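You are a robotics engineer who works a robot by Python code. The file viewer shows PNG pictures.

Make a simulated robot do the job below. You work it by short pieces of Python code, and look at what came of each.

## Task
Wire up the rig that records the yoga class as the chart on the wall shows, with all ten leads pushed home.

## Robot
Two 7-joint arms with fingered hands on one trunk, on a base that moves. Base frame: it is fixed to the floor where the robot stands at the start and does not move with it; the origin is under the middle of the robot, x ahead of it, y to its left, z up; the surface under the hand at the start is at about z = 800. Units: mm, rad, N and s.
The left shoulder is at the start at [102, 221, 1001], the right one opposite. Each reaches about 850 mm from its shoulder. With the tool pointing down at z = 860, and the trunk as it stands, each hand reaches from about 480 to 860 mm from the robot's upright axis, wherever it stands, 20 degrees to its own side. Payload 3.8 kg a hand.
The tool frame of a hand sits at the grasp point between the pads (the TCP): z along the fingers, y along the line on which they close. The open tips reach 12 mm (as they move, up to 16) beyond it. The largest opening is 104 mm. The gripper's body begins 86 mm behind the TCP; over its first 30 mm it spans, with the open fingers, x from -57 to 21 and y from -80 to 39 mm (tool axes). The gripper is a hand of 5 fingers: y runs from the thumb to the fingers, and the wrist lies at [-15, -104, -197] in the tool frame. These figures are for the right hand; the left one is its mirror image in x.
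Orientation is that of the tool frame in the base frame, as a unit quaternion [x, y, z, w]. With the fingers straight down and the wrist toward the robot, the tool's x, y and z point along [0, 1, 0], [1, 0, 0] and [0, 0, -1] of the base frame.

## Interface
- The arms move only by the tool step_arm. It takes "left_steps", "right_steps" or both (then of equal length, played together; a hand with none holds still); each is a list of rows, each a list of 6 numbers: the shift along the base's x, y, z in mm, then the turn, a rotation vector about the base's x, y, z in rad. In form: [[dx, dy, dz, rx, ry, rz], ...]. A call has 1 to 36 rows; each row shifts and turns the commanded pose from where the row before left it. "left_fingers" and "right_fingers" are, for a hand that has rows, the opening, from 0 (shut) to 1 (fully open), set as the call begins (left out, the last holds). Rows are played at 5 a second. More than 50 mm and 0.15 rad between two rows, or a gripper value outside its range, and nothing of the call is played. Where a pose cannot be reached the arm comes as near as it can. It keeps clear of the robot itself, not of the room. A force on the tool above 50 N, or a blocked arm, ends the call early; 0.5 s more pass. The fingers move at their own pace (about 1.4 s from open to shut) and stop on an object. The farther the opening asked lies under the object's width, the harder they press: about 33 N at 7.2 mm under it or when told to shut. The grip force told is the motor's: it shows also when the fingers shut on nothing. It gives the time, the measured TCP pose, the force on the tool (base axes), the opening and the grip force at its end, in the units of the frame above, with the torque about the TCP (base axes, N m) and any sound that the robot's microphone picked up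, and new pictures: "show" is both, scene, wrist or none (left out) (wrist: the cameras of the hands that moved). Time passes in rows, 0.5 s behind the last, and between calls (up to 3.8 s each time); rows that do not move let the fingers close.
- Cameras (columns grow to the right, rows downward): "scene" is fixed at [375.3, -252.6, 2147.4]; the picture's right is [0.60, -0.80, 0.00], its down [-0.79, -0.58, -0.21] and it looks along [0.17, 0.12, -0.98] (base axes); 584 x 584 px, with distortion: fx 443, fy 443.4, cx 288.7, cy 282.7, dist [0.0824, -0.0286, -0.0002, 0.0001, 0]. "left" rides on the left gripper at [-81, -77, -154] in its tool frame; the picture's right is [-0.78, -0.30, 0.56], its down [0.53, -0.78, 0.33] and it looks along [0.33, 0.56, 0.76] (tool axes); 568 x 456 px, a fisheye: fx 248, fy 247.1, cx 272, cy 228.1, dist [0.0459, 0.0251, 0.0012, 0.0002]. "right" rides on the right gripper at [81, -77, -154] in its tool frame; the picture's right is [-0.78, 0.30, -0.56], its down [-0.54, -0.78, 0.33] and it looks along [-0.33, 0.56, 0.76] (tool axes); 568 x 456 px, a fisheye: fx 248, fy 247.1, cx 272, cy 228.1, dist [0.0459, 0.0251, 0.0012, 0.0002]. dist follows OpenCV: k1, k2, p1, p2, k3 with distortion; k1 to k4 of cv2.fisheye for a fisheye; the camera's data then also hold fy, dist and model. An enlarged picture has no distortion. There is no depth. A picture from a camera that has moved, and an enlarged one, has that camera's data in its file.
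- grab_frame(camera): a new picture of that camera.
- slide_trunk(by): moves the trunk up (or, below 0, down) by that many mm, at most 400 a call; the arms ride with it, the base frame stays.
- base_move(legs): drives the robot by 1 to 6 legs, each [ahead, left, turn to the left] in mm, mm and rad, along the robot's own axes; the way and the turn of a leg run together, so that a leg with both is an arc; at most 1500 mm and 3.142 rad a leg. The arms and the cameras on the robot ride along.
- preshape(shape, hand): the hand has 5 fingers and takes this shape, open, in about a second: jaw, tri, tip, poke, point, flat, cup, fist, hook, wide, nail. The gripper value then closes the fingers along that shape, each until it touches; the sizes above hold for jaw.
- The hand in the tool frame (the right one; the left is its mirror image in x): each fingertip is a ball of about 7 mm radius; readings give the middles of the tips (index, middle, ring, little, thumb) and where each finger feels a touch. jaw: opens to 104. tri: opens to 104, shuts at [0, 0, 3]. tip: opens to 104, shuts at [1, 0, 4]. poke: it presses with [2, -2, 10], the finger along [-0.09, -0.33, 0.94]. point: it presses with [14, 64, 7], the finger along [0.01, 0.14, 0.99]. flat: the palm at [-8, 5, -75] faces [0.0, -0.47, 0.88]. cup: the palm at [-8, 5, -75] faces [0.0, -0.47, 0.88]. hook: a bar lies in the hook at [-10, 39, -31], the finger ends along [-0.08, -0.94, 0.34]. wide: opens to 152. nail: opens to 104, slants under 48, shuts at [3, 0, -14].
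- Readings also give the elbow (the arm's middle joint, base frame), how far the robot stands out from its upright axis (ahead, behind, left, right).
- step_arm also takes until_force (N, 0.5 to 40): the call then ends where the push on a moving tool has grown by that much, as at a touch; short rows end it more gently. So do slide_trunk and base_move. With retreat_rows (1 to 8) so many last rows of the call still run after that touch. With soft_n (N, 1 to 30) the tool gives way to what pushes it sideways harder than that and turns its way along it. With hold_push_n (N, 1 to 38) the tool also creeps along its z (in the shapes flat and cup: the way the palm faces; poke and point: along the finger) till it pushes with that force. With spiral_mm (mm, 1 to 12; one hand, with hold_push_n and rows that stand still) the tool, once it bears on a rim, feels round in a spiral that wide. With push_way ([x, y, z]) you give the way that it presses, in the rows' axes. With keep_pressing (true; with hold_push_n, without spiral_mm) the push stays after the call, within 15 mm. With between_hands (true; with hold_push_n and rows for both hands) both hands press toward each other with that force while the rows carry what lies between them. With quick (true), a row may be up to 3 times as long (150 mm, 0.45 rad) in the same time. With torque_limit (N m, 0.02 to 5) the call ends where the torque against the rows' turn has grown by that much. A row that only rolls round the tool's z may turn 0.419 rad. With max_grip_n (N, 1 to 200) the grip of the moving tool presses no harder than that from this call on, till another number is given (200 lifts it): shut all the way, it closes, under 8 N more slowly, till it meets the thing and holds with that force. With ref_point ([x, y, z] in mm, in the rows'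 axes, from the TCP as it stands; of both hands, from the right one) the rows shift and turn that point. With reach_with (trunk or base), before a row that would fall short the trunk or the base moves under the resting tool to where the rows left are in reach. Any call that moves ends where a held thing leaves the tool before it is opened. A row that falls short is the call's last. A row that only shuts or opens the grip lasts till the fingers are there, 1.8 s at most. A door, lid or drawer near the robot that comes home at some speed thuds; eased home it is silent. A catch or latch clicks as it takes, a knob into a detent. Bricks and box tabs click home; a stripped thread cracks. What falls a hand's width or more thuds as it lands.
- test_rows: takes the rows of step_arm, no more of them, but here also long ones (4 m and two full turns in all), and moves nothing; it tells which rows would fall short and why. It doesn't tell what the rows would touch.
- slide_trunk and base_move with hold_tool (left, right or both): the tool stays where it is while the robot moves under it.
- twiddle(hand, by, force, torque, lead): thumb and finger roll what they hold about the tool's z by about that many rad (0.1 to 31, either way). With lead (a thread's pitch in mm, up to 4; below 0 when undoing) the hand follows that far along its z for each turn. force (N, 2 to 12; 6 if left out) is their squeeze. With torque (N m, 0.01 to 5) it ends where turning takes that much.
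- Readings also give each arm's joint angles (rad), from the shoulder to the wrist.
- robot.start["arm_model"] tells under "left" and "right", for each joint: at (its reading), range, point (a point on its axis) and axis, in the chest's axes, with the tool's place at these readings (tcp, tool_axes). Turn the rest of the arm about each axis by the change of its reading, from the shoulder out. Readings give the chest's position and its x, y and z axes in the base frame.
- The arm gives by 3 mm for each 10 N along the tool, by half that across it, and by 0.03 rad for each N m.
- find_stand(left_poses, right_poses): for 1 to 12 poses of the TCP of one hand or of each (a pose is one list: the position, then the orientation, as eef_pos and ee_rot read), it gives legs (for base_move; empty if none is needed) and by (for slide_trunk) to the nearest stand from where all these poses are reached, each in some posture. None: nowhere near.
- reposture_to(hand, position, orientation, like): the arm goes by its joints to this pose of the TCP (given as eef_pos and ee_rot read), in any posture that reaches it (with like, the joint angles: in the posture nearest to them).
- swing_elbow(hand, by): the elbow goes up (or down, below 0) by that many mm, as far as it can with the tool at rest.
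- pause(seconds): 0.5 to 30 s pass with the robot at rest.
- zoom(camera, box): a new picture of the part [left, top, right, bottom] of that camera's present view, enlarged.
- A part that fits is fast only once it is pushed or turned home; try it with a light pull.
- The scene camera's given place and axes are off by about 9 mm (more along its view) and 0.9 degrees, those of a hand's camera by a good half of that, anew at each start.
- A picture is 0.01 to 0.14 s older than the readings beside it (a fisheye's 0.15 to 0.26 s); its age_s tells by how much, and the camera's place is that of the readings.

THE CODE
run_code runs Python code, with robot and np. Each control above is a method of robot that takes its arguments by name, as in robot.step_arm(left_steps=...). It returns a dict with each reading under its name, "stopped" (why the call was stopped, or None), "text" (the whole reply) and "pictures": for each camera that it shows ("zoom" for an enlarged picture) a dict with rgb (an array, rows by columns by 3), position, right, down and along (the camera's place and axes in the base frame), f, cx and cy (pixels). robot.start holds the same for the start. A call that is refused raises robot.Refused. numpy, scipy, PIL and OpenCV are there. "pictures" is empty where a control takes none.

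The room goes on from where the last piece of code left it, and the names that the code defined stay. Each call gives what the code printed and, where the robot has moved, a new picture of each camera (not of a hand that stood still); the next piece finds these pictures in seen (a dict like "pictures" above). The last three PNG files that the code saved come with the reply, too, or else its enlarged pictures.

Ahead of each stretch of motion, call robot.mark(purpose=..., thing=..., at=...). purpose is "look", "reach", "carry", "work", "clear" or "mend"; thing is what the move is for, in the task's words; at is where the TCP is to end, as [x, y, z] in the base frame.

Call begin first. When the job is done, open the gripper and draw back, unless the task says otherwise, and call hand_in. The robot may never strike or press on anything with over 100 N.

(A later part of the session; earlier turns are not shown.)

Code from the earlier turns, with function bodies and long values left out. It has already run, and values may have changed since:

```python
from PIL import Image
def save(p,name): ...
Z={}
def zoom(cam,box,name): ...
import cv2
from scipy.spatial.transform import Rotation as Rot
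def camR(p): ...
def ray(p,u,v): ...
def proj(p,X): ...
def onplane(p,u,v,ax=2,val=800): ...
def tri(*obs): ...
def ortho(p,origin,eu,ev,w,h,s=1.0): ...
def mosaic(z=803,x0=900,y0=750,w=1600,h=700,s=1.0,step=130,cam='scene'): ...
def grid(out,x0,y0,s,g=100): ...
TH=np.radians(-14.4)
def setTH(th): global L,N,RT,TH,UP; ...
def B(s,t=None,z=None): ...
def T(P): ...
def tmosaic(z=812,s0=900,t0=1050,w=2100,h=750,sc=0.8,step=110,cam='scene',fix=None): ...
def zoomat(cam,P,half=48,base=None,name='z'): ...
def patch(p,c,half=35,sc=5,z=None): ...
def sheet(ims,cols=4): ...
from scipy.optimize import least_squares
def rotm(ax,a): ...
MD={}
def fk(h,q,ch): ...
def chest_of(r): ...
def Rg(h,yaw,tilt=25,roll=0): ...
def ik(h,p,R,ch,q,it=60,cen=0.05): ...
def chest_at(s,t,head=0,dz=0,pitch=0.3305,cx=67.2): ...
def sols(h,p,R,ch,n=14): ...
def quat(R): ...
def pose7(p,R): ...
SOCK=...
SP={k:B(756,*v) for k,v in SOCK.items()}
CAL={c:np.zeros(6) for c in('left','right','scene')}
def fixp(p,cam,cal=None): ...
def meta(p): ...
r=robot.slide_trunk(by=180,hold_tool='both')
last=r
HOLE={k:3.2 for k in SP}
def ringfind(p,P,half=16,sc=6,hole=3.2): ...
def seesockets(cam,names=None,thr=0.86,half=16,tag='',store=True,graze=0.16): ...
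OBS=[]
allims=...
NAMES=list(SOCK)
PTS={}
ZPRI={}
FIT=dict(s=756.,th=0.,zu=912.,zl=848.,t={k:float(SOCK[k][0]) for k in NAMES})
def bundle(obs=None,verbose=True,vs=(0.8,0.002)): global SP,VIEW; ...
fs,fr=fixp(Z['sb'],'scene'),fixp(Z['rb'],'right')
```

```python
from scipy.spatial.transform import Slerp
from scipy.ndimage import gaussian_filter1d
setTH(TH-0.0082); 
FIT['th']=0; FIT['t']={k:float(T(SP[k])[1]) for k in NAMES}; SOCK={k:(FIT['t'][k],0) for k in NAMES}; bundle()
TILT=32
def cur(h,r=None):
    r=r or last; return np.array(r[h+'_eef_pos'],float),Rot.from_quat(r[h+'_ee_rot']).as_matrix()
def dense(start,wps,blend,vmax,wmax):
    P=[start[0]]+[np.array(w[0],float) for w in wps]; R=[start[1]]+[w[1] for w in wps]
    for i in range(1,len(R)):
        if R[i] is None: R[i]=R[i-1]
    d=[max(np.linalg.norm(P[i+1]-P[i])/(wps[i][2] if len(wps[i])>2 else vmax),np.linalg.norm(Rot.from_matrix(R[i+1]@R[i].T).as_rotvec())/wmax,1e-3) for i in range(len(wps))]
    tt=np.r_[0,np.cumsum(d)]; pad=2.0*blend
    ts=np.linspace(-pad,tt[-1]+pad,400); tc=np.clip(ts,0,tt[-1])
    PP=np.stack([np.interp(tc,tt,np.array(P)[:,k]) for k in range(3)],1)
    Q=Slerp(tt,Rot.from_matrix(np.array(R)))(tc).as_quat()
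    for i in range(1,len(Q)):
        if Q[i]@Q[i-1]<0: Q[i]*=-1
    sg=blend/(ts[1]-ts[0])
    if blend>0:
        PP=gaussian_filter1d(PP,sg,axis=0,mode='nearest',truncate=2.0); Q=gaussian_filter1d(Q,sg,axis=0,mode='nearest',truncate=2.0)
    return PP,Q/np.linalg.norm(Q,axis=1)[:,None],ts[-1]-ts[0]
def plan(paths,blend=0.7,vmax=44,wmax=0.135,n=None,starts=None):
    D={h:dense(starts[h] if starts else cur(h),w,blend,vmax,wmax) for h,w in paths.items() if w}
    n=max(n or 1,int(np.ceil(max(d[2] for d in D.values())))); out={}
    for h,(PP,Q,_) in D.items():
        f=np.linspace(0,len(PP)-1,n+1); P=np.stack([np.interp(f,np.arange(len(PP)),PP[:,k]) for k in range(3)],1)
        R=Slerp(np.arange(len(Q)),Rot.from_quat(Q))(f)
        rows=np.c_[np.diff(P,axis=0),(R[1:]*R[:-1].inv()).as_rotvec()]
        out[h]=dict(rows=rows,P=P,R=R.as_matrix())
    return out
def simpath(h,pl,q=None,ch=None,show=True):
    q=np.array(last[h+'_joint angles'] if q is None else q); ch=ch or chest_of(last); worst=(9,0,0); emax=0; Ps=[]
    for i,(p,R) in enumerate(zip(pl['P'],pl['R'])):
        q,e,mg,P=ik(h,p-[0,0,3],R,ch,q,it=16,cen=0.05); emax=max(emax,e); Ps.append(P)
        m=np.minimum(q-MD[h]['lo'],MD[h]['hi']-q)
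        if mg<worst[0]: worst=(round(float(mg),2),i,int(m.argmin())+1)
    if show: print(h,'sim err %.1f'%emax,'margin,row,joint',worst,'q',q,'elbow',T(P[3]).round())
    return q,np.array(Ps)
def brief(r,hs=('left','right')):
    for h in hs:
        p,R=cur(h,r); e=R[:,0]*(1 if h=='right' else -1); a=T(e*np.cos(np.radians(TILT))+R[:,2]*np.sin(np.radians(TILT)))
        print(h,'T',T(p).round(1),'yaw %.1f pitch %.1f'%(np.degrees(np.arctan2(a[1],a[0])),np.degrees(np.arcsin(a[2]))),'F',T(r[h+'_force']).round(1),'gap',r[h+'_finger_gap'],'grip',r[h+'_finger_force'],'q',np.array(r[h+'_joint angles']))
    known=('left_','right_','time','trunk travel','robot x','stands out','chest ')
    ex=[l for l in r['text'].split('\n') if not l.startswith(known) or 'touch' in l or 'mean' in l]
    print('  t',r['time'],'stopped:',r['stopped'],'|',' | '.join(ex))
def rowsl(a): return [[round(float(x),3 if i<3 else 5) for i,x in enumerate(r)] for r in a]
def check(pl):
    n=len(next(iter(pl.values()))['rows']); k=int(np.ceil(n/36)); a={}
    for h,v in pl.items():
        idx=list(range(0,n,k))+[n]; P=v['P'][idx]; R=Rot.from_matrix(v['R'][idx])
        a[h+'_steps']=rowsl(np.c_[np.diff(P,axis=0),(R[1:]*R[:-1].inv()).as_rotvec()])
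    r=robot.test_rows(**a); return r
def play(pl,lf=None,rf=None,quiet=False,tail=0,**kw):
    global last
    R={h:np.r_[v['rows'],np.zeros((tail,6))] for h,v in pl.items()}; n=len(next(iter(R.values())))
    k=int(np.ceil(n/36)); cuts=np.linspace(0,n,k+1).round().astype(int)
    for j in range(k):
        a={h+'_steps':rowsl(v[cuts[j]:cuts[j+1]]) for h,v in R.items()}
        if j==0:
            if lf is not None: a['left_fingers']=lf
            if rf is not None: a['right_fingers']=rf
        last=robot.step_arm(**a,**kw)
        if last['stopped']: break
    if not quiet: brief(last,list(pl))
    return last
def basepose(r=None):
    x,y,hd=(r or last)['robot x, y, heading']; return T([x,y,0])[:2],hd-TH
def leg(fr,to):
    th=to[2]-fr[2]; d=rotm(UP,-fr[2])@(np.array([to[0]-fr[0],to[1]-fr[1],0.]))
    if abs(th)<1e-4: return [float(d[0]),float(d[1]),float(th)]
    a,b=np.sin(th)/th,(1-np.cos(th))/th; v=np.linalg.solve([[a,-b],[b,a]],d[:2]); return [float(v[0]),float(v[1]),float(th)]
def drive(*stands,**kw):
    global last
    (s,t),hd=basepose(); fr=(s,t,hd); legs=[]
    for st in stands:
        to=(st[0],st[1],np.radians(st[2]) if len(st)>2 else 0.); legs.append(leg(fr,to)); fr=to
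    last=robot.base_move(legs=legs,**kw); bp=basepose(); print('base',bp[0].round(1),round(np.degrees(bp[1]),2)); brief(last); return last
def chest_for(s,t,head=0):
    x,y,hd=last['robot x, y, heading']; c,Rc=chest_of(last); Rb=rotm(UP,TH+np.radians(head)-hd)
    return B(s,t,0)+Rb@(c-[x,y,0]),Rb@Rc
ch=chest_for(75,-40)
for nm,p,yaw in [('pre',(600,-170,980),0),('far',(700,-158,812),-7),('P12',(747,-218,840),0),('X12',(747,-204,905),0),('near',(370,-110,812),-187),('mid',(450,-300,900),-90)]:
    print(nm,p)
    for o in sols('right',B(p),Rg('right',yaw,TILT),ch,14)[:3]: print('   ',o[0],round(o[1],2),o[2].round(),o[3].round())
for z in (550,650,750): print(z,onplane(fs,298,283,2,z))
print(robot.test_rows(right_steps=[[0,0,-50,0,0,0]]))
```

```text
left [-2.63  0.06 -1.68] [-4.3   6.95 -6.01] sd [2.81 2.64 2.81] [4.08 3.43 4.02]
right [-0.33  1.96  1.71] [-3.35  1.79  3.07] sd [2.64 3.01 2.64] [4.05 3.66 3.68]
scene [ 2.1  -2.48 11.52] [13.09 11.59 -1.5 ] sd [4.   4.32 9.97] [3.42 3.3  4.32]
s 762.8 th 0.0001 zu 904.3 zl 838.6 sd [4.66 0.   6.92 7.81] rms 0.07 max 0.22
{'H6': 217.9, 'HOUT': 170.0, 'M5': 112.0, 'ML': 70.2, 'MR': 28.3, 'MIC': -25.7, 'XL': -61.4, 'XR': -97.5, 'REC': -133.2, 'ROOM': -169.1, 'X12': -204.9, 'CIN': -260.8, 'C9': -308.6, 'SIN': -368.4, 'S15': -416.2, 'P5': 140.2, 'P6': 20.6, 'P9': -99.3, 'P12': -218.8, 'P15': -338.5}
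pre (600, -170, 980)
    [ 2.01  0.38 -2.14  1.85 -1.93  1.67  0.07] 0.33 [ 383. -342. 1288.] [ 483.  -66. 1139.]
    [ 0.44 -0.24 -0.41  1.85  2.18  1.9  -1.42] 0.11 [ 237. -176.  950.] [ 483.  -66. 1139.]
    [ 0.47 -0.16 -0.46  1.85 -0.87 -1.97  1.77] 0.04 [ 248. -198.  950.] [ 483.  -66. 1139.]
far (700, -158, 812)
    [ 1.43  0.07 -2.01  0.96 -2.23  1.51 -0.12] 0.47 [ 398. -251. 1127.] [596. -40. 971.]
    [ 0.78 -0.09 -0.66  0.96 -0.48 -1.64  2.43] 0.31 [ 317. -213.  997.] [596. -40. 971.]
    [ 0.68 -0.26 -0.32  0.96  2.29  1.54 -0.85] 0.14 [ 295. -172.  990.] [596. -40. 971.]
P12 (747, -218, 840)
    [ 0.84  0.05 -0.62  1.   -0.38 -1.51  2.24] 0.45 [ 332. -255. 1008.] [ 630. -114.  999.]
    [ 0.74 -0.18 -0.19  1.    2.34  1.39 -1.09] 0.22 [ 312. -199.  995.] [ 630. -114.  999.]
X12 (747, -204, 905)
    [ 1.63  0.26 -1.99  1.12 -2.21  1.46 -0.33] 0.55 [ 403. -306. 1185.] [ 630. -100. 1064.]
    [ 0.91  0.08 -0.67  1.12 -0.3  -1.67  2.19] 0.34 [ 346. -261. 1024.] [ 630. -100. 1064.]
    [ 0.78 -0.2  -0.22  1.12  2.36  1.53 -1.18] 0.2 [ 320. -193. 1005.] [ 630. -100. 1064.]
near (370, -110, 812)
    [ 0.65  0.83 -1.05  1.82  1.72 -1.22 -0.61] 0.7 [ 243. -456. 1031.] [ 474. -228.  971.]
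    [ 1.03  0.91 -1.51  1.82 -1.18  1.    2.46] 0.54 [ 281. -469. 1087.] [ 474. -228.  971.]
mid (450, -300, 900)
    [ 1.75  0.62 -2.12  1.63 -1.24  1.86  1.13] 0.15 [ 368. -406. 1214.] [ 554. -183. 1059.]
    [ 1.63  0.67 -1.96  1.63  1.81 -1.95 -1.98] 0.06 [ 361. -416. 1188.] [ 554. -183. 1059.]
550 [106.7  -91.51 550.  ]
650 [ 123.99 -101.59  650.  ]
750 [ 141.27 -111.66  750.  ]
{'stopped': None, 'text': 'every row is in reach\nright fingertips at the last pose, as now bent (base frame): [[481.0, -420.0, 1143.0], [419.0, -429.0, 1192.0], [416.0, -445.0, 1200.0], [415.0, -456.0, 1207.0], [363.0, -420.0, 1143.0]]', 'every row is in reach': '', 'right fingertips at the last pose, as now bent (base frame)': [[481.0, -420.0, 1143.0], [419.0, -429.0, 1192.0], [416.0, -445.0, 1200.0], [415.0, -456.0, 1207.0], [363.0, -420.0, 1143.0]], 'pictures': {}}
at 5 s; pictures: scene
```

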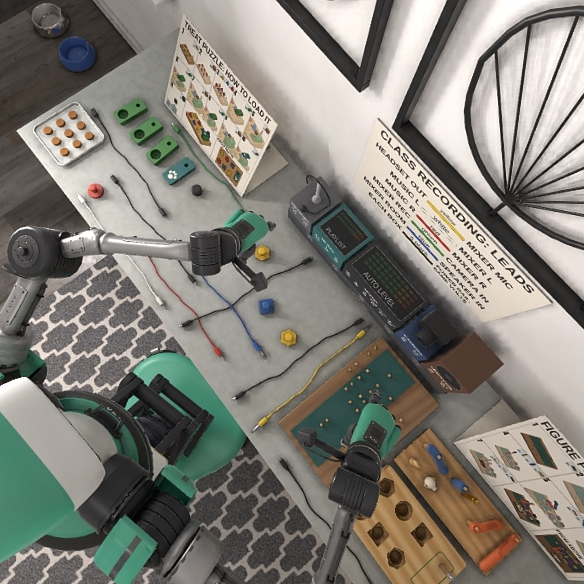

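```python
robot.mark(purpose="reach",thing="black power lead for the mixer",at=[float(x) for x in B(700,-158,812)])
r=drive((72,-35))
print(r['text'])
for c in('left','right'):
    g,ims=seesockets(c,half=20,tag='t2'); print(c,g)
bundle(verbose=2)
```

```text
base [ 71.2 -31.7] -0.08
left T [ 651.3  -62.3 1206.7] yaw -90.0 pitch -32.2 F [ 0.4 -0.4  0.2] gap 104.0 grip 0.0 q [ 1.99  0.2  -1.45  1.25 -1.88  1.52 -2.11]
right T [ 495.5 -452.7 1197.8] yaw 90.2 pitch -31.9 F [0.3 0.2 0.1] gap 104.0 grip 0.0 q [ 2.48  1.6  -1.81  1.93  1.54 -1.52  0.33]
  t 7.0 stopped: None | 
time: 7.0
left_eef_pos: [613.5, -227.4, 1206.7]
left_ee_rot: [0.793, 0.61, 0.001, -0.001]
left_force: [0.3, -0.5, 0.2]
left_torque: [0.06, 0.03, -0.03]
left_finger_gap: 104.0
left_finger_force: 0.0
left_shape: tip
left_fingertips: [[-0.2, 57.9, 2.3], [9.1, -3.8, -46.8], [25.1, -7.1, -54.6], [37.6, -8.5, -60.0], [0.2, -59.4, 2.0]]
left_joint angles: [1.986, 0.204, -1.452, 1.25, -1.878, 1.524, -2.107]
left_elbow: [424.7, 116.2, 1305.0]
right_eef_pos: [362.7, -564.7, 1197.8]
right_ee_rot: [0.792, 0.611, 0.0, -0.001]
right_force: [0.3, 0.1, 0.1]
right_torque: [0.01, 0.02, -0.02]
right_finger_gap: 104.0
right_finger_force: 0.0
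right_shape: tip
right_fingertips: [[0.6, 58.8, 2.5], [-9.4, -4.1, -47.2], [-25.8, -6.6, -54.7], [-36.2, -8.1, -61.8], [-0.3, -59.2, 1.9]]
right_joint angles: [2.484, 1.604, -1.813, 1.934, 1.545, -1.517, 0.332]
right_elbow: [-22.5, -557.4, 1214.0]
trunk travel left (down, up): [-280.0, 177.0]
robot x, y, heading: [60.7, -48.9, -0.261]
stands out: [649.0, 381.0, 361.0, 576.0]
chest position: [55.7, -48.9, 1214.7]
chest axes: [[0.9636, -0.2538, -0.0845], [0.2548, 0.967, 0.0012], [0.0814, -0.0226, 0.9964]]
left {'M5': (-4.8, 5.0), 'ML': (-4.5, 4.8), 'MR': (-3.8, 4.7), 'MIC': (-3.2, 4.3), 'XL': (-2.8, 4.3), 'XR': (-2.3, 4.2), 'REC': (-2.0, 4.0), 'ROOM': (-1.7, 3.8), 'X12': (-1.3, 3.7), 'CIN': (-0.7, 3.3), 'C9': (0.0, 3.5), 'SIN': (0.5, 3.0), 'S15': (1.2, 3.0), 'P5': (-4.7, 5.3), 'P6': (-3.5, 5.0), 'P9': (-2.2, 4.5), 'P12': (-1.0, 4.0), 'P15': (0.2, 3.5)}
right {'H6': (-0.7, 2.0), 'HOUT': (-0.5, 1.8), 'M5': (-0.3, 1.7), 'ML': (-0.3, 1.5), 'MR': (-0.2, 1.3), 'MIC': (0.2, 1.0), 'XL': (0.0, 1.0), 'XR': (0.2, 0.8), 'REC': (0.2, 0.7), 'ROOM': (0.2, 0.5), 'X12': (0.2, 0.5), 'CIN': (0.5, 0.2), 'C9': (0.7, 0.2), 'SIN': (0.8, -0.2), 'S15': (0.8, -0.3), 'P5': (0.2, 1.7), 'P6': (0.2, 1.2), 'P9': (0.5, 0.7), 'P12': (0.7, 0.5), 'P15': (1.0, 0.0)}
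left [-3.14  0.99 -2.01] [-3.49  5.28 -7.92] sd [2.59 2.47 2.71] [3.05 2.42 3.38]
right [1.2  4.1  2.82] [-1.29  2.33  2.06] sd [2.38 2.41 2.58] [3.22 2.7  3.2 ]
scene [ 4.19 -0.76  3.97] [15.28 10.35 -2.51] sd [3.71 4.04 5.5 ] [2.93 2.94 3.79]
s 766.2 th -0.0005 zu 899.9 zl 833.7 sd [3.82 0.   4.29 4.7 ] rms 0.07 max 0.31
{'H6': 221.1, 'HOUT': 172.7, 'M5': 114.1, 'ML': 71.8, 'MR': 29.5, 'MIC': -25.0, 'XL': -61.1, 'XR': -97.6, 'REC': -133.7, 'ROOM': -169.9, 'X12': -206.1, 'CIN': -262.4, 'C9': -310.5, 'SIN': -370.8, 'S15': -418.9, 'P5': 142.7, 'P6': 21.8, 'P9': -99.2, 'P12': -219.9, 'P15': -340.5}
('left', 't1') [ 0.26 -0.42  0.32] [-0.07  0.14 -0.29]
('left', 't2') [-0.42  0.47 -0.42] [-0.31  0.41 -0.49]
('right', 't1') [-0.2   0.07  0.21] [-0.05 -1.1   1.1 ]
('right', 't2') [ 0.26  0.12 -0.07] [-0.09  1.38 -0.86]
at 7 s; pictures: scene, right, left, 254_zoom.png, 255_zoom.png, 256_zoom.png
```

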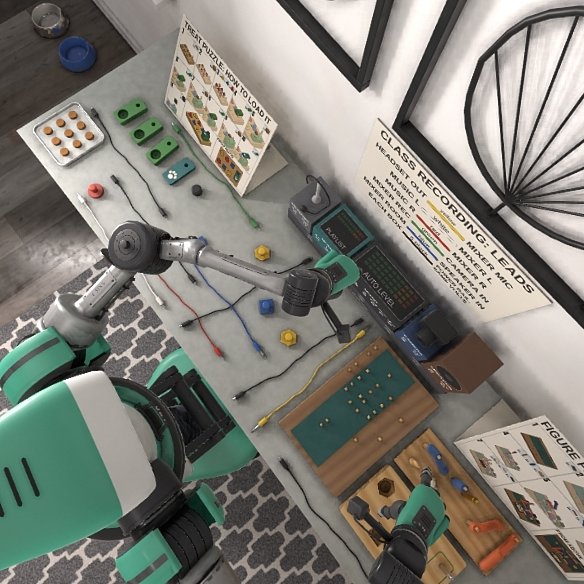

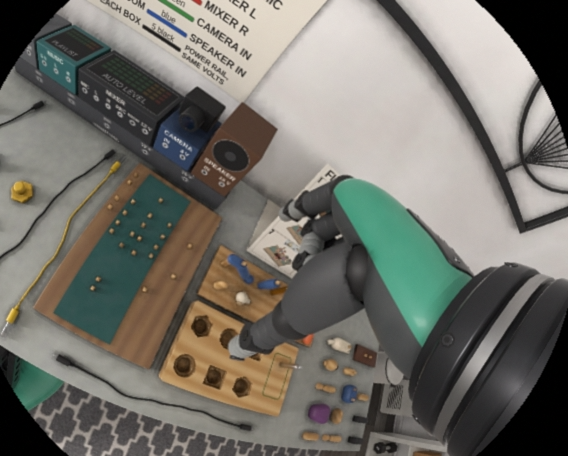

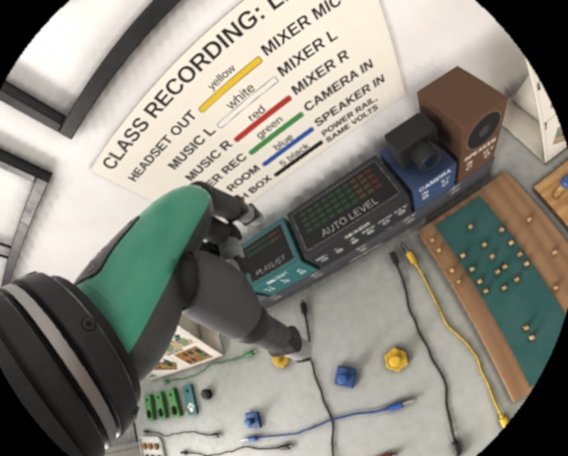

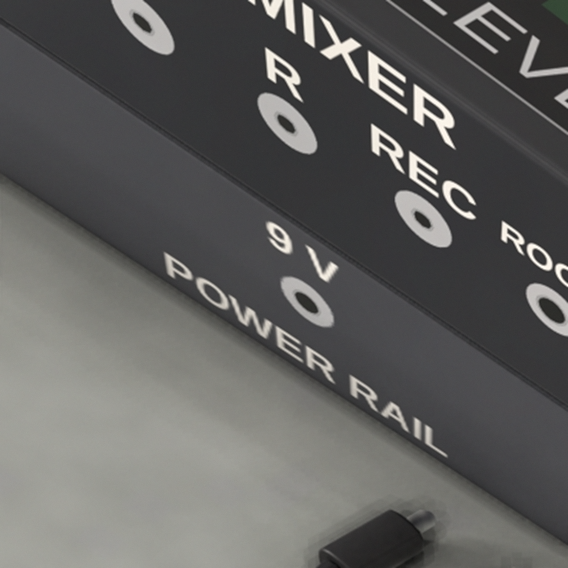

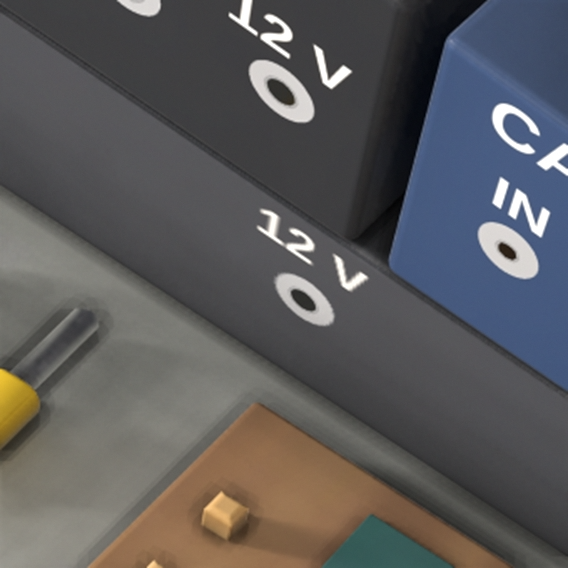

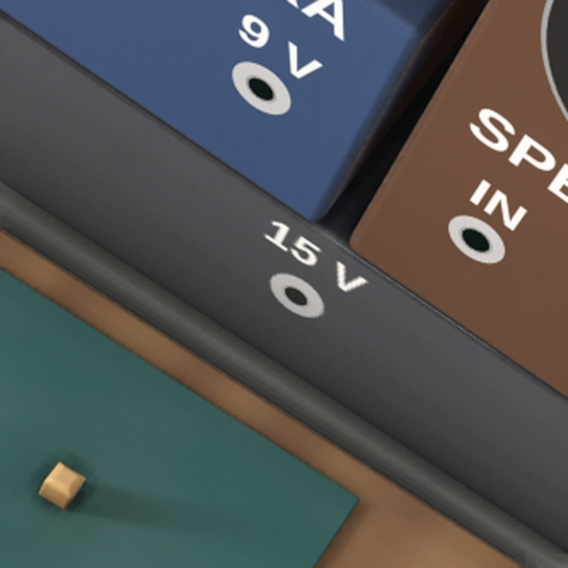

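```python
from scipy.ndimage import map_coordinates
from scipy.optimize import minimize
ZT=800.
M2=tmosaic(z=ZT+6,s0=900,t0=1050,w=2000,h=700,sc=0.8,fix=lambda p:fixp(p,'scene')); Image.fromarray(M2).save('m.png')
PIN=dict(black=(9.0,2.75),yellow=(30.,3.17),blue=(30.,3.17),red=(14.,1.7),white=(14.,1.7),green=(14.,1.75))
BODY=dict(black=6.1,yellow=6.5,blue=6.5,red=6.5,white=6.5,green=6.1); BL=13.0
def axis(yaw,pitch=0):
    y,p=np.radians(yaw),np.radians(pitch); return np.cos(p)*(np.cos(y)*N+np.sin(y)*L)+np.sin(p)*UP
def outline(p,c,a,kind):
    # silhouette samples (3D), outward directions (3D), part labels
    v=c-p['position']; v/=np.linalg.norm(v); w=np.cross(a,v); w/=np.linalg.norm(w); u=np.cross(w,a)  # u: away from the camera
    pl,pr=PIN[kind]; rb=BODY[kind]; X=[];Nn=[];lab=[]
    for sg in(1,-1):
        for k in np.linspace(-BL+2,BL-2,12): X.append(c+k*a+sg*rb*w); Nn.append(sg*w); lab.append(0)
        for k in np.linspace(BL+2.5,BL+pl-2.5,6 if pl<20 else 10): X.append(c+k*a+sg*pr*w); Nn.append(sg*w); lab.append(1)
        for k in (2.5,4.5,6.5): X.append(c-(BL+k)*a+sg*(3.9-0.17*k)*w); Nn.append(sg*w); lab.append(4)
    for e,lb in((1,2),(-1,3)):
        side=1 if e*(a@v)<0 else -1     # end face visible: its far rim is the outline
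        for ph in (np.array([-1.15,-.95,-.75,.75,.95,1.15]) if side>0 or abs(a@v)<0.12 else np.linspace(-1.0,1.0,7)):
            rr=rb-0.6; X.append(c+e*(BL-0.15)*a+rr*(np.sin(ph)*w+side*np.cos(ph)*u)); Nn.append(e*a); lab.append(lb)
    f=a-(a@v)*v; f/=np.linalg.norm(f)
    for ph in(-0.6,-0.2,0.2,0.6): 
        d=np.cos(ph)*f+np.sin(ph)*w; X.append(c+(BL+pl-pr)*a+pr*d); Nn.append(d); lab.append(5)
    return np.array(X),np.array(Nn),np.array(lab)
def prep(p,c,blur):
    mm=np.linalg.norm(np.diff(proj(p,[c,c+p['right']]),axis=0)); g=np.sqrt(np.asarray(p['rgb']).astype(np.float32)/255)
    return cv2.GaussianBlur(g,(0,0),max(0.6,blur*mm))
def escore(p,g,c,a,kind,d,wts=None):
    X,Nn,lab=outline(p,c,a,kind); q1=proj(p,X+d*Nn); q0=proj(p,X-d*Nn)
    s=lambda q: cv2.remap(g,q[:,0:1].astype(np.float32),q[:,1:2].astype(np.float32),cv2.INTER_LINEAR,borderMode=cv2.BORDER_REPLICATE)[:,0]
    e=np.linalg.norm(s(q1)-s(q0),axis=1); e=np.tanh(e/0.25)
    return (e*(1 if wts is None else np.array(wts)[lab])).sum()
def drawplug(p,c,a,kind,size=360,span=36,gam=0.7):
    X,Nn,lab=outline(p,c,a,kind); q=proj(p,X); cc=proj(p,c+a*PIN[kind][0]/3)[0]
    mm=np.linalg.norm(np.diff(proj(p,[c,c+p['right']]),axis=0)); k=size/(2*span*mm)
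    M=np.array([[k,0,size/2-k*cc[0]],[0,k,size/2-k*cc[1]]]); im=cv2.warpAffine(np.asarray(p['rgb']).astype('uint8'),M,(size,size),flags=cv2.INTER_CUBIC)
    im=(255*(im/255.)**gam).astype('uint8')
    for x in q@M[:,:2].T+M[:,2]: cv2.circle(im,(int(round(x[0]*8)),int(round(x[1]*8))),9,(255,0,255) if kind!='red' else (0,255,255),-1,cv2.LINE_AA,3)
    return im
def look(cam,P,span=45,base=None):
    base=base or robot.grab_frame(camera=cam)['pictures'][cam]; fb=fixp(base,cam)
    u,v=proj(fb,P)[0]; H,W=base['rgb'].shape[:2]; D=np.linalg.norm(P-fb['position'])
    if not(4<u<W-4 and 4<v<H-4): return None
    hf=int(np.clip(base['f']*span/D*1.15,24 if cam!='scene' else 44,110)); l=int(np.clip(round(u-hf),0,W-2*hf)); t=int(np.clip(round(v-hf),0,H-2*hf))
    z=robot.zoom(camera=cam,box=[l,t,l+2*hf,t+2*hf])['pictures']['zoom']; f=fixp(z,cam); f['raw']=meta(z); f['cam']=cam; return f
def fitflat(p,st,yaw,kind,z=None,rng_=8,dyaw=12,wts=None):
    z=ZT+BODY[kind] if z is None else z; c0=B(st[0],st[1],z)
    g=prep(p,c0,0.9); best=[]
    for dy in np.arange(-dyaw,dyaw+1,4):
        a=axis(yaw+dy); X,Nn,lab=outline(p,c0,a,kind); gs=np.arange(-rng_,rng_+.1,1.0); S,Tt=np.meshgrid(gs,gs); off=B(np.stack([S.ravel(),Tt.ravel(),0*S.ravel()],1))
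        def smp(Y):
            q=proj(p,(Y[None]+off[:,None]).reshape(-1,3)).astype(np.float32).reshape(len(off),-1,2); return cv2.remap(g,q[...,0],q[...,1],cv2.INTER_LINEAR,borderMode=cv2.BORDER_REPLICATE)
        e=(np.tanh(np.linalg.norm(smp(X+1.2*Nn)-smp(X-1.2*Nn),axis=2)/0.25)*(1 if wts is None else np.array(wts)[lab])).sum(1); i=e.argmax(); best.append((e[i],S.ravel()[i],Tt.ravel()[i],dy))
    x=np.array(max(best)[1:],float)
    for bl,d in((0.6,0.8),(0.3,0.5)):
        g=prep(p,c0,bl); o=minimize(lambda x:-escore(p,g,c0+B(x[0],x[1],0),axis(yaw+x[2]),kind,d,wts),x,method='Nelder-Mead',options=dict(initial_simplex=np.r_[[x],x+np.diag([.7,.7,2])],xatol=0.03,fatol=0.01)); x=o.x
    c=c0+B(x[0],x[1],0); return c,yaw+x[2],-o.fun,drawplug(p,c,axis(yaw+x[2]),kind)
ims=[]
for cam in('scene','left','right'):
    for st,yaw in(((712,-158),7),((300,-100),187)):
        p=look(cam,B(st[0],st[1],806))
        if p is None: continue
        c,y,sc,im=fitflat(p,st,yaw if yaw>90 else -7,'black',rng_=16,dyaw=20); print(cam,T(c),round(y,1),round(sc,1)); ims.append(im)
Image.fromarray(sheet(ims,3)).save('a.png')
```

```text
scene [ 722.16 -147.67  806.1 ] -7.7 31.0
scene [309.56 -94.3  806.1 ] 173.1 30.7
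left [ 722.52 -148.15  806.1 ] -7.7 30.1
right [ 721.52 -147.15  806.1 ] -5.7 27.7
at 7 s; pictures: m.png, a.png
```

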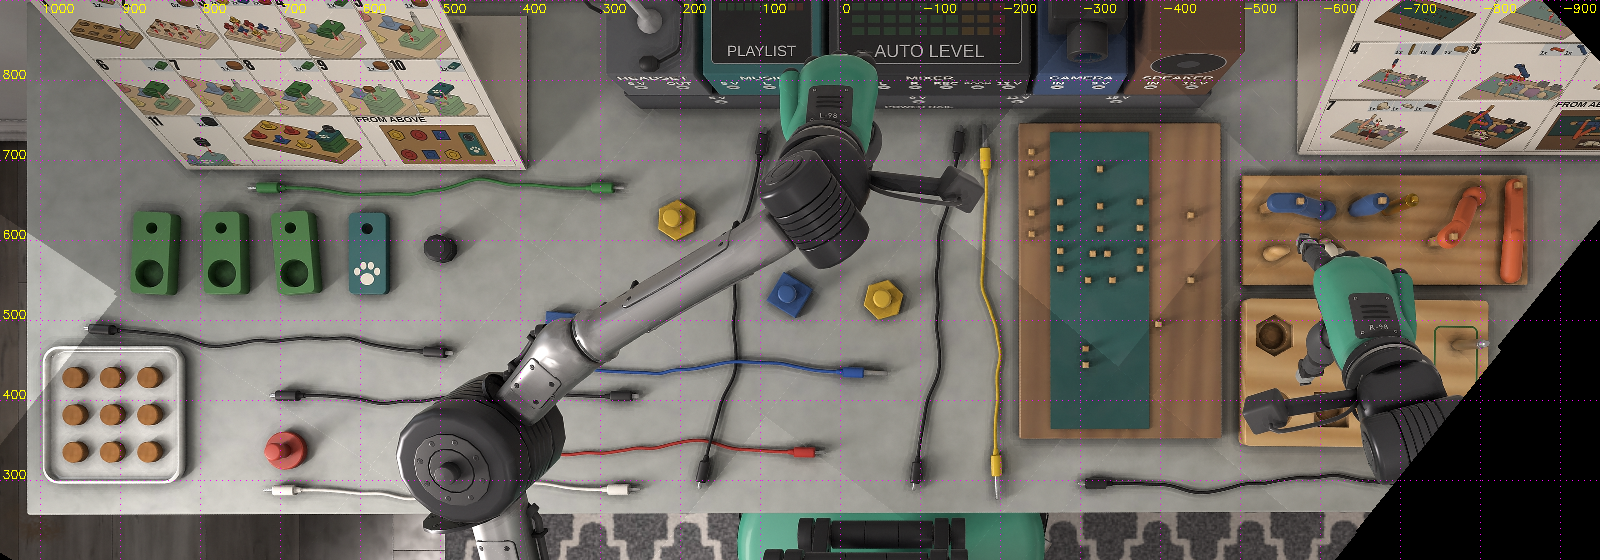

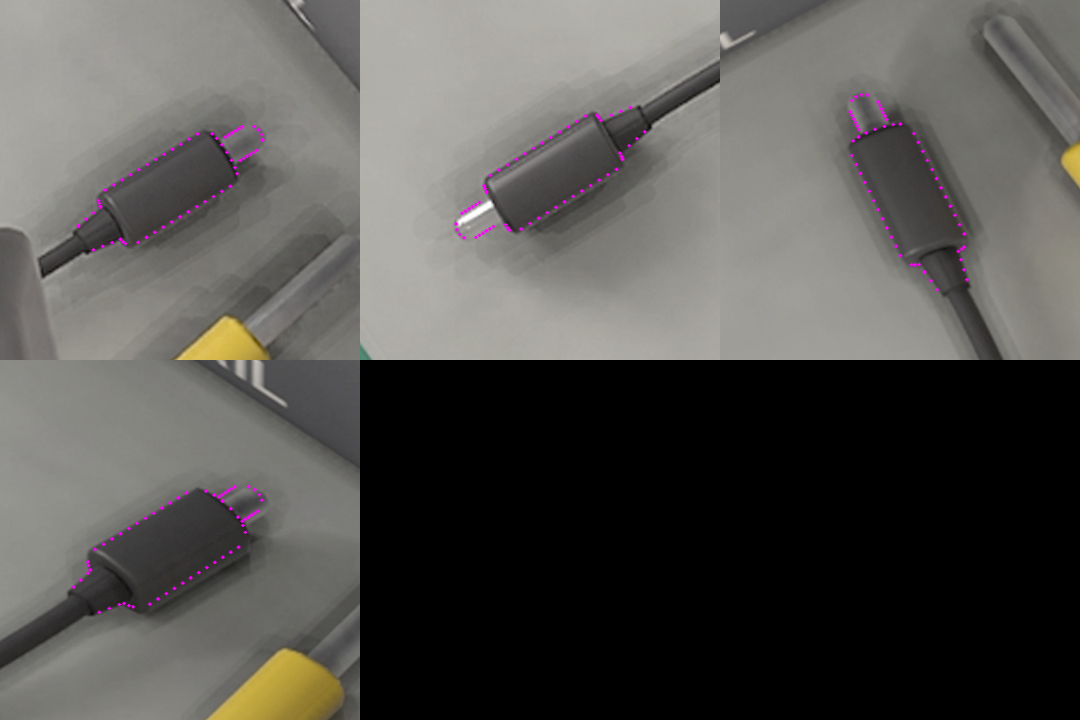

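```python
ims=[]
for cam,st in(('right',(700,-181)),('right',(722,-148)),('left',(722,97)),('left',(435,-15)),('right',(297,-318)),('right',(320,-195))):
    p=look(cam,B(st[0],st[1],806),span=30)
    if p is None: continue
    c=B(st[0],st[1],806); cc=proj(p,c)[0]; mm=np.linalg.norm(np.diff(proj(p,[c,c+p['right']]),axis=0)); k=500/(64*mm)
    M=np.array([[k,0,250-k*cc[0]],[0,k,250-k*cc[1]]]); im=cv2.warpAffine(p['rgb'].astype('uint8'),M,(500,500),flags=cv2.INTER_CUBIC); ims.append((255*(im/255.)**0.65).astype('uint8'))
    print(cam,st,T(c-p['position']))
Image.fromarray(sheet(ims,3)).save('a.png')
```

```text
right (700, -181) [ 285.22  194.43 -545.65]
right (722, -148) [ 307.22  227.43 -545.65]
left (722, 97) [ 147.48  239.27 -558.05]
left (435, -15) [-139.52  127.27 -558.05]
right (297, -318) [-117.78   57.43 -545.65]
right (320, -195) [ -94.78  180.43 -545.65]
at 7 s; pictures: a.png
```

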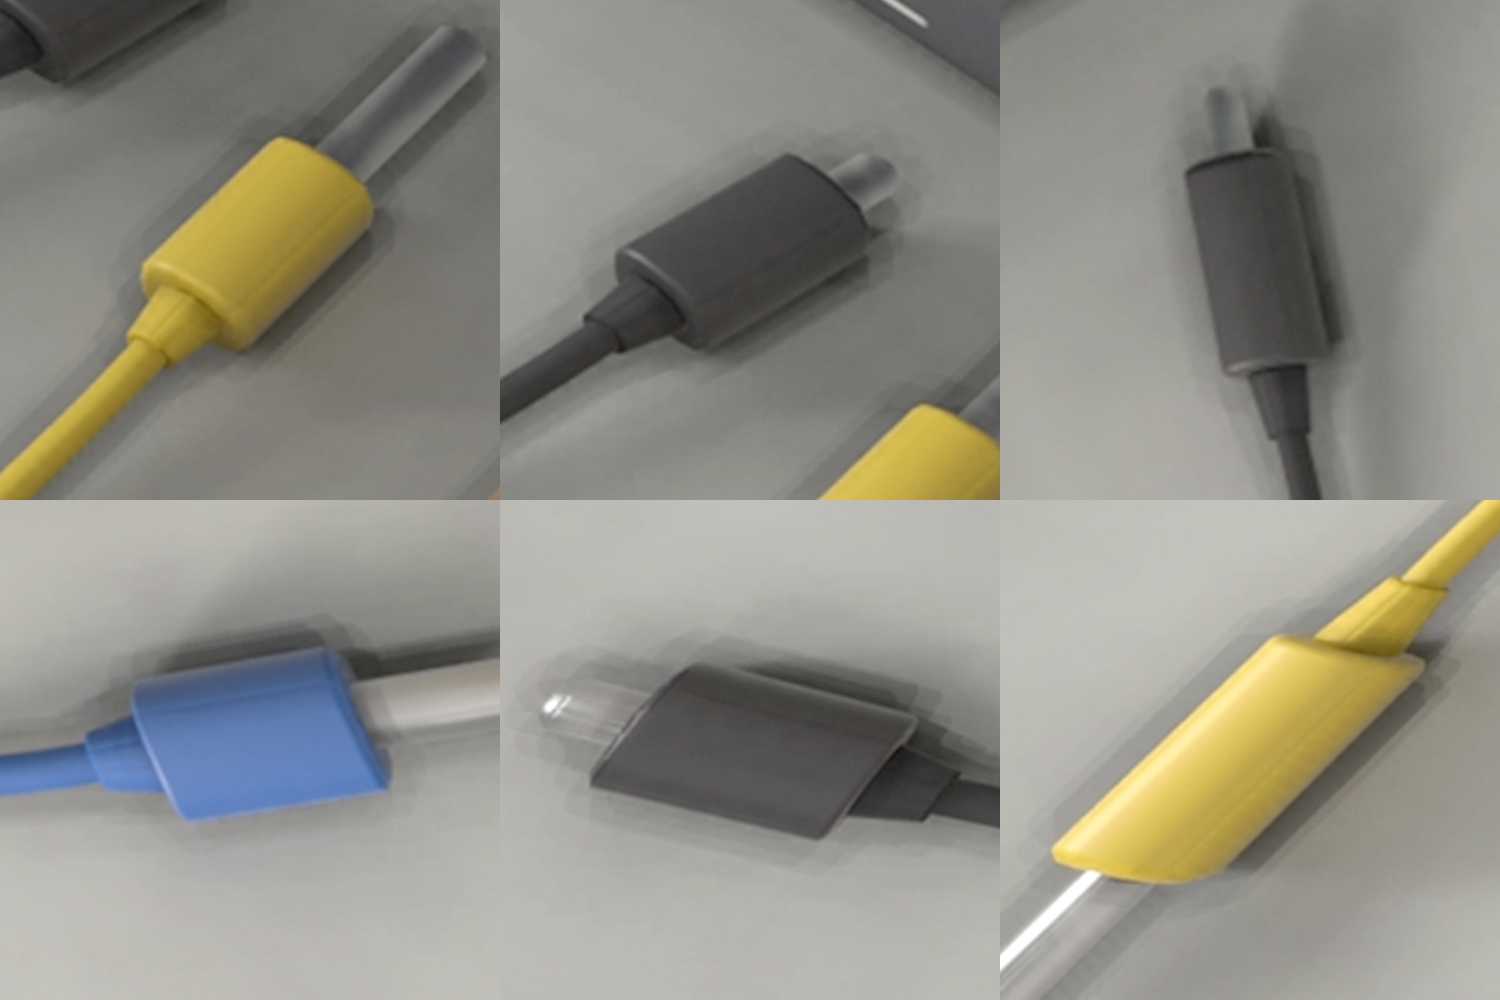

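```python
ch=chest_of(last); q0=np.array(last['right_joint angles']); p0=cur('right')[0]
def jpath(h,q0,q1,ch):
    ps=np.array([fk(h,q0+(q1-q0)*f,ch)[0] for f in np.linspace(0,1,21)]); a,b=ps[0],ps[-1]
    u=np.clip((ps-a)@(b-a)/((b-a)@(b-a)),0,1); dv=np.linalg.norm(ps-(a+u[:,None]*(b-a)),axis=1); return T(ps),dv.max()
for tg,yaw in(((650,-150,950),-7),((560,-230,1050),0),((620,-300,1100),20),((600,-350,1050),45),((650,-350,1100),60),((620,-250,1000),30)):
    q1,e,mg,P=ik('right',B(tg),Rg('right',yaw,TILT),ch,[1.8,0.3,-2.1,1.5,-2.05,1.6,0],it=80,cen=0.1)
    ps,dv=jpath('right',q0,q1,ch); print(tg,yaw,q1,round(e,1),'dev',round(dv),'max s',ps[ps[:,0].argmax()].round(),'minz',ps[:,2].min().round())
Image.fromarray(np.zeros((8,8,3),'uint8')).save('n.png')
```

```text
(650, -150, 950) -7 [ 1.85  0.22 -2.1   1.47 -1.94  1.67  0.  ] 0.0 dev 319 max s [ 745. -255. 1341.] minz 938.0
(560, -230, 1050) 0 [ 2.16  0.68 -2.08  2.11 -1.94  1.78 -0.05] 0.0 dev 317 max s [ 671. -345. 1370.] minz 1027.0
(620, -300, 1100) 20 [ 1.82  1.08 -1.59  2.06 -2.27  1.64 -0.81] 0.0 dev 306 max s [ 655. -391. 1421.] minz 1095.0
(600, -350, 1050) 45 [ 1.23  1.45 -1.11  2.14 -2.26  1.11 -1.34] 0.0 dev 265 max s [ 637. -459. 1401.] minz 1050.0
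(650, -350, 1100) 60 [ 1.43  1.33 -1.17  1.84 -1.93  1.02 -1.85] 0.0 dev 301 max s [ 652. -314. 1133.] minz 1100.0
(620, -250, 1000) 30 [ 1.57  1.03 -1.62  2.09 -2.5   1.46 -0.75] 0.0 dev 291 max s [ 672. -340. 1381.] minz 999.0
at 7 s; pictures: n.png
```

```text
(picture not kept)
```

```python
def mark(purpose,thing,p): robot.mark(purpose=purpose,thing=thing,at=[round(float(x),1) for x in p])
def nopic(): Image.fromarray(np.zeros((4,4,3),'uint8')).save('n.png')
pl=plan({'left':[(B(620,130,1120),Rg('left',-90,20)),(B(585,160,950),Rg('left',-90,42))]})
simpath('left',pl['left']); c=check(pl); print(c['text'][:200],len(pl['left']['rows']))
if 'every row is in reach' in c['text']:
    mark('clear','make room for the right hand',B(585,160,950))
    play(pl,lf=0.25); print(last['left_fingertips'])
    g,ims=seesockets('left',half=20,tag='t3'); print(g)
    tg=B(600,-200,1010); mark('reach','black power lead for the mixer',B(718,-147,812))
    try:
        last=robot.reposture_to(hand='right',position=[float(x) for x in tg],orientation=[float(x) for x in quat(Rg('right',-5,TILT))],like=[2.0,0.45,-2.1,1.85,-1.95,1.7,0.0]); brief(last)
    except robot.Refused as e: print('refused',e)
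nopic()
```

```text
left sim err 0.0 margin,row,joint (0.52, 0, 6) q [ 1.14  1.3  -1.35  1.9  -1.56  0.43 -2.44] elbow [ 202.  462. 1160.]
every row is in reach
left fingertips at the last pose, as now bent (base frame): [[662.0, -10.0, 948.0], [612.0, 44.0, 978.0], [614.0, 61.0, 974.0], [615.0, 74.0, 970.0], [548.0, 20.0, 948.0]] 12
left T [584.1 161.4 949.5] yaw -89.9 pitch 9.9 F [ 0.6 -0.7 -0.1] gap 25.6 grip 0.0 q [ 1.2   1.29 -1.42  1.89 -1.56  0.42 -2.43]
  t 10.4 stopped: None | left joints allow a turn about the tool's z of: [0.0, -5.934]
[[-1.1, 18.4, 4.5], [9.1, -3.8, -46.8], [25.1, -7.1, -54.6], [35.9, -8.0, -61.9], [-0.2, -21.4, 3.0]]
{'H6': (-1.7, -3.2), 'HOUT': (-1.7, -3.2), 'M5': (-1.7, -3.0), 'ML': (-1.7, -3.0), 'MR': (-1.7, -3.0), 'MIC': (-1.7, -2.8), 'XL': (-1.5, -2.8), 'XR': (-1.3, -2.8), 'REC': (-1.3, -2.7), 'ROOM': (-1.2, -2.7), 'X12': (-1.0, -2.7), 'CIN': (-0.5, -2.5), 'C9': (-0.3, -2.5), 'SIN': (-0.0, -2.3), 'S15': (0.3, -2.3), 'P5': (-1.7, -3.2), 'P6': (-1.7, -3.0), 'P9': (-1.3, -2.7), 'P12': (-0.8, -2.3), 'P15': (0.3, -2.0)}
left T [584.2 161.1 949.6] yaw -89.9 pitch 9.9 F [ 0.1 -0.2  0.2] gap 25.6 grip 0.0 q [ 1.27  1.3  -1.49  1.9  -1.55  0.41 -2.43]
right T [ 600.2 -200.6 1009.3] yaw -5.2 pitch -0.1 F [ 0.2  0.3 -0.3] gap 104.0 grip 0.0 q [ 2.07  0.45 -2.15  1.84 -1.89  1.7   0.03]
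  t 17.5 stopped: None |
at 18 s; pictures: scene, right, left
```

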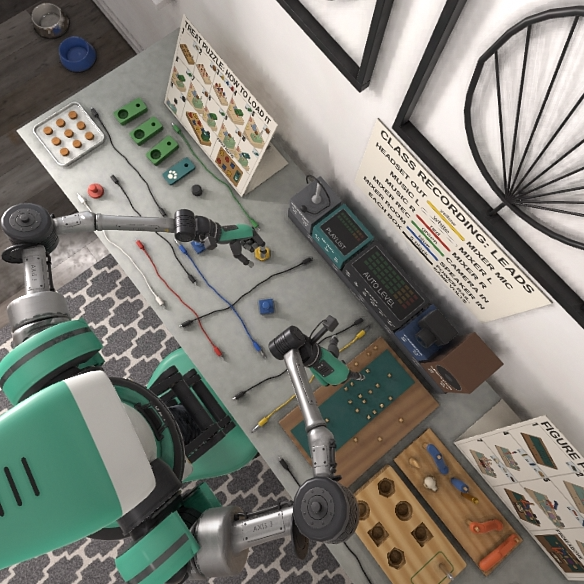

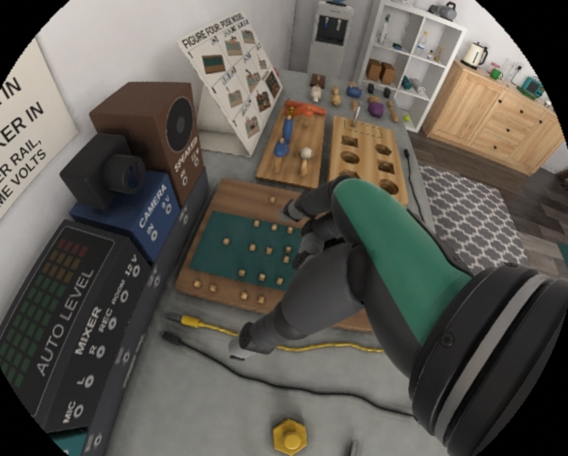

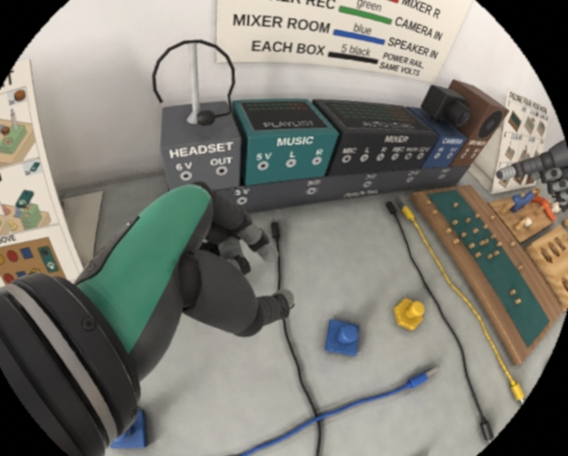

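```python
g,ims=seesockets('right',half=20,tag='t4'); print(g)
bundle(verbose=2)
RC=3.5
BODY=dict(black=6.0,yellow=6.5,blue=6.5,red=6.5,white=6.5,green=6.0)
def outline(p,c,a,kind,up=None):
    v=c-p['position']; v/=np.linalg.norm(v); w=np.cross(a,v); w/=np.linalg.norm(w); u=np.cross(w,a)
    up=UP if up is None else up; e2=up-(up@a)*a; e2/=np.linalg.norm(e2); e1=np.cross(a,e2)
    pl,pr=PIN[kind]; rb=BODY[kind]; X=[];Nn=[];lab=[]
    def sup(d,sh=0): return (rb-RC)*(np.tanh(8*(d@e1))*e1+np.tanh(8*(d@e2))*e2)+(RC-sh)*d
    for sg in(1,-1):
        for k in np.linspace(-BL+2,BL-2,12): X.append(c+k*a+sup(sg*w)); Nn.append(sg*w); lab.append(0)
        for k in np.linspace(BL+2.5,BL+pl-2.5,6 if pl<20 else 10): X.append(c+k*a+sg*pr*w); Nn.append(sg*w); lab.append(1)
        for k in (2.5,4.5,6.5): X.append(c-(BL+k)*a+sg*(3.9-0.17*k)*w); Nn.append(sg*w); lab.append(4)
    for e,lb in((1,2),(-1,3)):
        side=1 if e*(a@v)<0 else -1
        for ph in (np.array([-1.15,-.95,-.75,.75,.95,1.15]) if side>0 or abs(a@v)<0.12 else np.linspace(-1.0,1.0,7)):
            X.append(c+e*(BL-0.15)*a+sup(np.sin(ph)*w+side*np.cos(ph)*u,0.6)); Nn.append(e*a); lab.append(lb)
    f=a-(a@v)*v; f/=np.linalg.norm(f)
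    for ph in(-0.6,-0.2,0.2,0.6): 
        d=np.cos(ph)*f+np.sin(ph)*w; X.append(c+(BL+pl-pr)*a+pr*d); Nn.append(d); lab.append(5)
    return np.array(X),np.array(Nn),np.array(lab)
def virt(p,c,size=400,span=32,upv=None):
    al=c-p['position']; D=np.linalg.norm(al); al=al/D; upv=N if upv is None else upv
    dn=-(upv-(upv@al)*al); dn/=np.linalg.norm(dn); rt=np.cross(dn,al)
    im,ok=ortho(p,c-span*rt-span*dn,rt,dn,size,size,size/(2*span)); im[~ok]=0
    return im,dict(position=p['position'],right=rt,down=dn,along=al,f=D*size/(2*span),cx=size/2,cy=size/2)
def dots(im,vp,X,col):
    for x in proj(vp,X): cv2.circle(im,(int(round(x[0]*8)),int(round(x[1]*8))),9,col,-1,cv2.LINE_AA,3)
def drawplug(p,c,a,kind,size=380,span=32,gam=0.65,extra=None,up=None):
    im,vp=virt(p,c+a*PIN[kind][0]/3,size,span+(6 if PIN[kind][0]>20 else 0),upv=a); im=(255*(im/255.)**gam).astype('uint8')
    dots(im,vp,outline(p,c,a,kind,up)[0],(255,0,255) if kind!='red' else (0,255,255))
    if extra is not None: dots(im,vp,extra,(0,255,0))
    return im
ims=[]
for cam in('scene','left','right'):
    p=look(cam,B(722,-148,806))
    c,y,sc,im=fitflat(p,(722,-148),-7,'black',rng_=8,dyaw=8); print(cam,T(c),round(y,1),round(sc,1)); ims.append(im)
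Image.fromarray(sheet(ims,3)).save('a.png')
```

```text
{'MIC': (0.8, 5.7), 'XL': (1.5, 6.0), 'XR': (2.3, 6.2), 'REC': (3.0, 6.3), 'ROOM': (3.8, 6.5), 'X12': (4.7, 6.7), 'CIN': (6.0, 7.0), 'C9': (7.3, 7.2), 'SIN': (9.0, 7.5), 'P6': (-0.3, 7.0), 'P9': (2.2, 7.7), 'P12': (4.8, 8.7), 'P15': (8.2, 9.5)}
left [-3.73 -2.03 -1.52] [-4.43  6.31 -9.  ] sd [1.7  1.33 1.64] [2.01 1.82 2.71]
right [2.81 2.06 4.07] [-1.37  3.39  0.91] sd [1.05 0.98 1.72] [1.85 1.96 2.59]
scene [ 4.86 -3.32  5.13] [13.62 11.73 -4.56] sd [3.34 3.42 3.87] [2.63 2.54 2.83]
s 768.2 th -0.0029 zu 900.4 zl 834.3 sd [1.26 0.   1.58 1.67] rms 0.07 max 0.25
{'H6': 219.7, 'HOUT': 171.5, 'M5': 113.1, 'ML': 70.9, 'MR': 28.6, 'MIC': -25.8, 'XL': -61.9, 'XR': -98.3, 'REC': -134.4, 'ROOM': -170.6, 'X12': -206.7, 'CIN': -263.1, 'C9': -311.2, 'SIN': -371.5, 'S15': -419.6, 'P5': 141.4, 'P6': 20.8, 'P9': -100.1, 'P12': -220.7, 'P15': -341.3}
('left', 't1') [ 0.98 -0.25  0.8 ] [-0.86  0.29 -0.5 ]
('left', 't2') [-0.47  0.85  0.19] [-0.62  0.04 -1.22]
('left', 't3') [-0.63 -0.68 -1.16] [1.02 0.31 0.84]
('right', 't1') [-0.11  0.45  0.15] [-0.3  -1.39  0.37]
('right', 't2') [ 0.27  0.18 -0.29] [ 0.45  1.07 -1.39]
('right', 't4') [-0.02 -0.53  0.34] [-0.3   0.67  1.1 ]
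scene [ 724.74 -148.69  806.  ] -7.6 31.7
left [ 724.49 -148.98  806.  ] -6.9 32.3
right [ 724.4  -148.14  806.  ] -7.4 30.5
at 18 s; pictures: a.png
```

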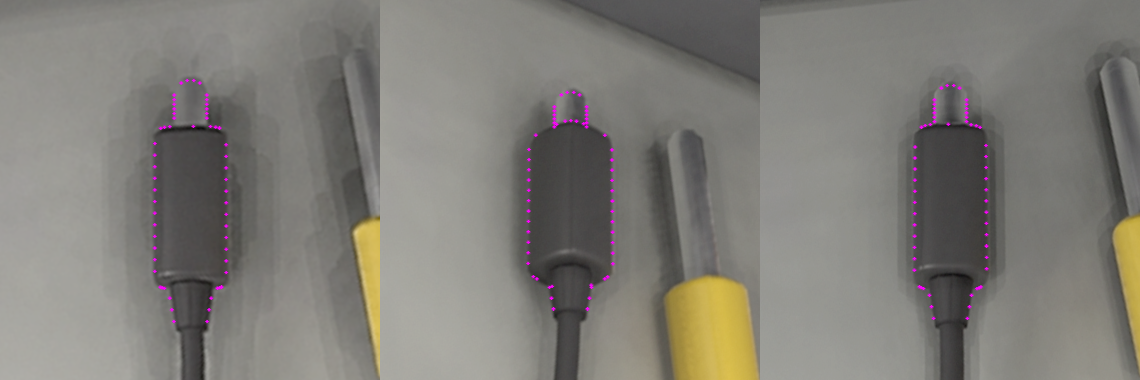

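```python
BODY=dict(black=6.2,yellow=6.6,blue=6.6,red=6.6,white=6.6,green=6.2)
TIPC=dict(right=np.array([0.6,-1.0,3.7]),left=np.array([-0.6,-1.0,3.7]))
def grasp_pose(h,c,yaw,back=2.0,zt=7.0,tilt=None):
    R=Rg(h,yaw,tilt or TILT); p=np.array(c,float)-back*axis(yaw); p[2]=ZT+zt
    return p-R@TIPC[h],R
cA=B(724.5,-148.6,806); pg,Rg_=grasp_pose('right',cA,-7.3)
pl=plan({'right':[(pg+B(-25,0,90),Rg_),(pg+UP*25,Rg_,30)]})
simpath('right',pl['right']); c=check(pl); print(c['text'][:60],len(pl['right']['rows']),T(pg))
mark('reach','black power lead for the mixer',pg)
play(pl,rf=0.22,tail=1); print(last['right_fingertips'])
ims=[]
for cam in('left','right','scene'):
    p=look(cam,B(715,-155,835),span=80); im,vp=virt(p,B(715,-155,835),520,75,upv=UP if cam=='left' else N); im=(255*(im/255.)**0.65).astype('uint8')
    pp,RR=cur('right'); dots(im,vp,pp+np.array(last['right_fingertips'])@RR.T,(255,0,0)); ims.append(im)
Image.fromarray(sheet(ims,3)).save('a.png')
```

```text
right sim err 0.0 margin,row,joint (0.3, 0, 6) q [ 1.45 -0.01 -2.02  0.77 -2.18  1.47 -0.23] elbow [ 389. -222. 1131.]
every row is in reach
right fingertips at the last pose, as  9 [ 719.94 -149.02  809.82]
right T [ 718.8 -151.2  836.4] yaw -7.0 pitch 0.1 F [ 0.3 -0.   1. ] gap 21.1 grip 0.1 q [ 1.48 -0.03 -2.11  0.78 -2.09  1.44 -0.21]
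  t 19.8 stopped: None | right joints allow a turn about the tool's z of: [0.524, -1.396]
[[0.1, 18.3, 4.5], [-9.4, -4.1, -47.2], [-25.8, -6.6, -54.7], [-36.2, -8.1, -61.8], [-0.4, -18.9, 3.9]]
at 20 s; pictures: scene, right, a.png
```

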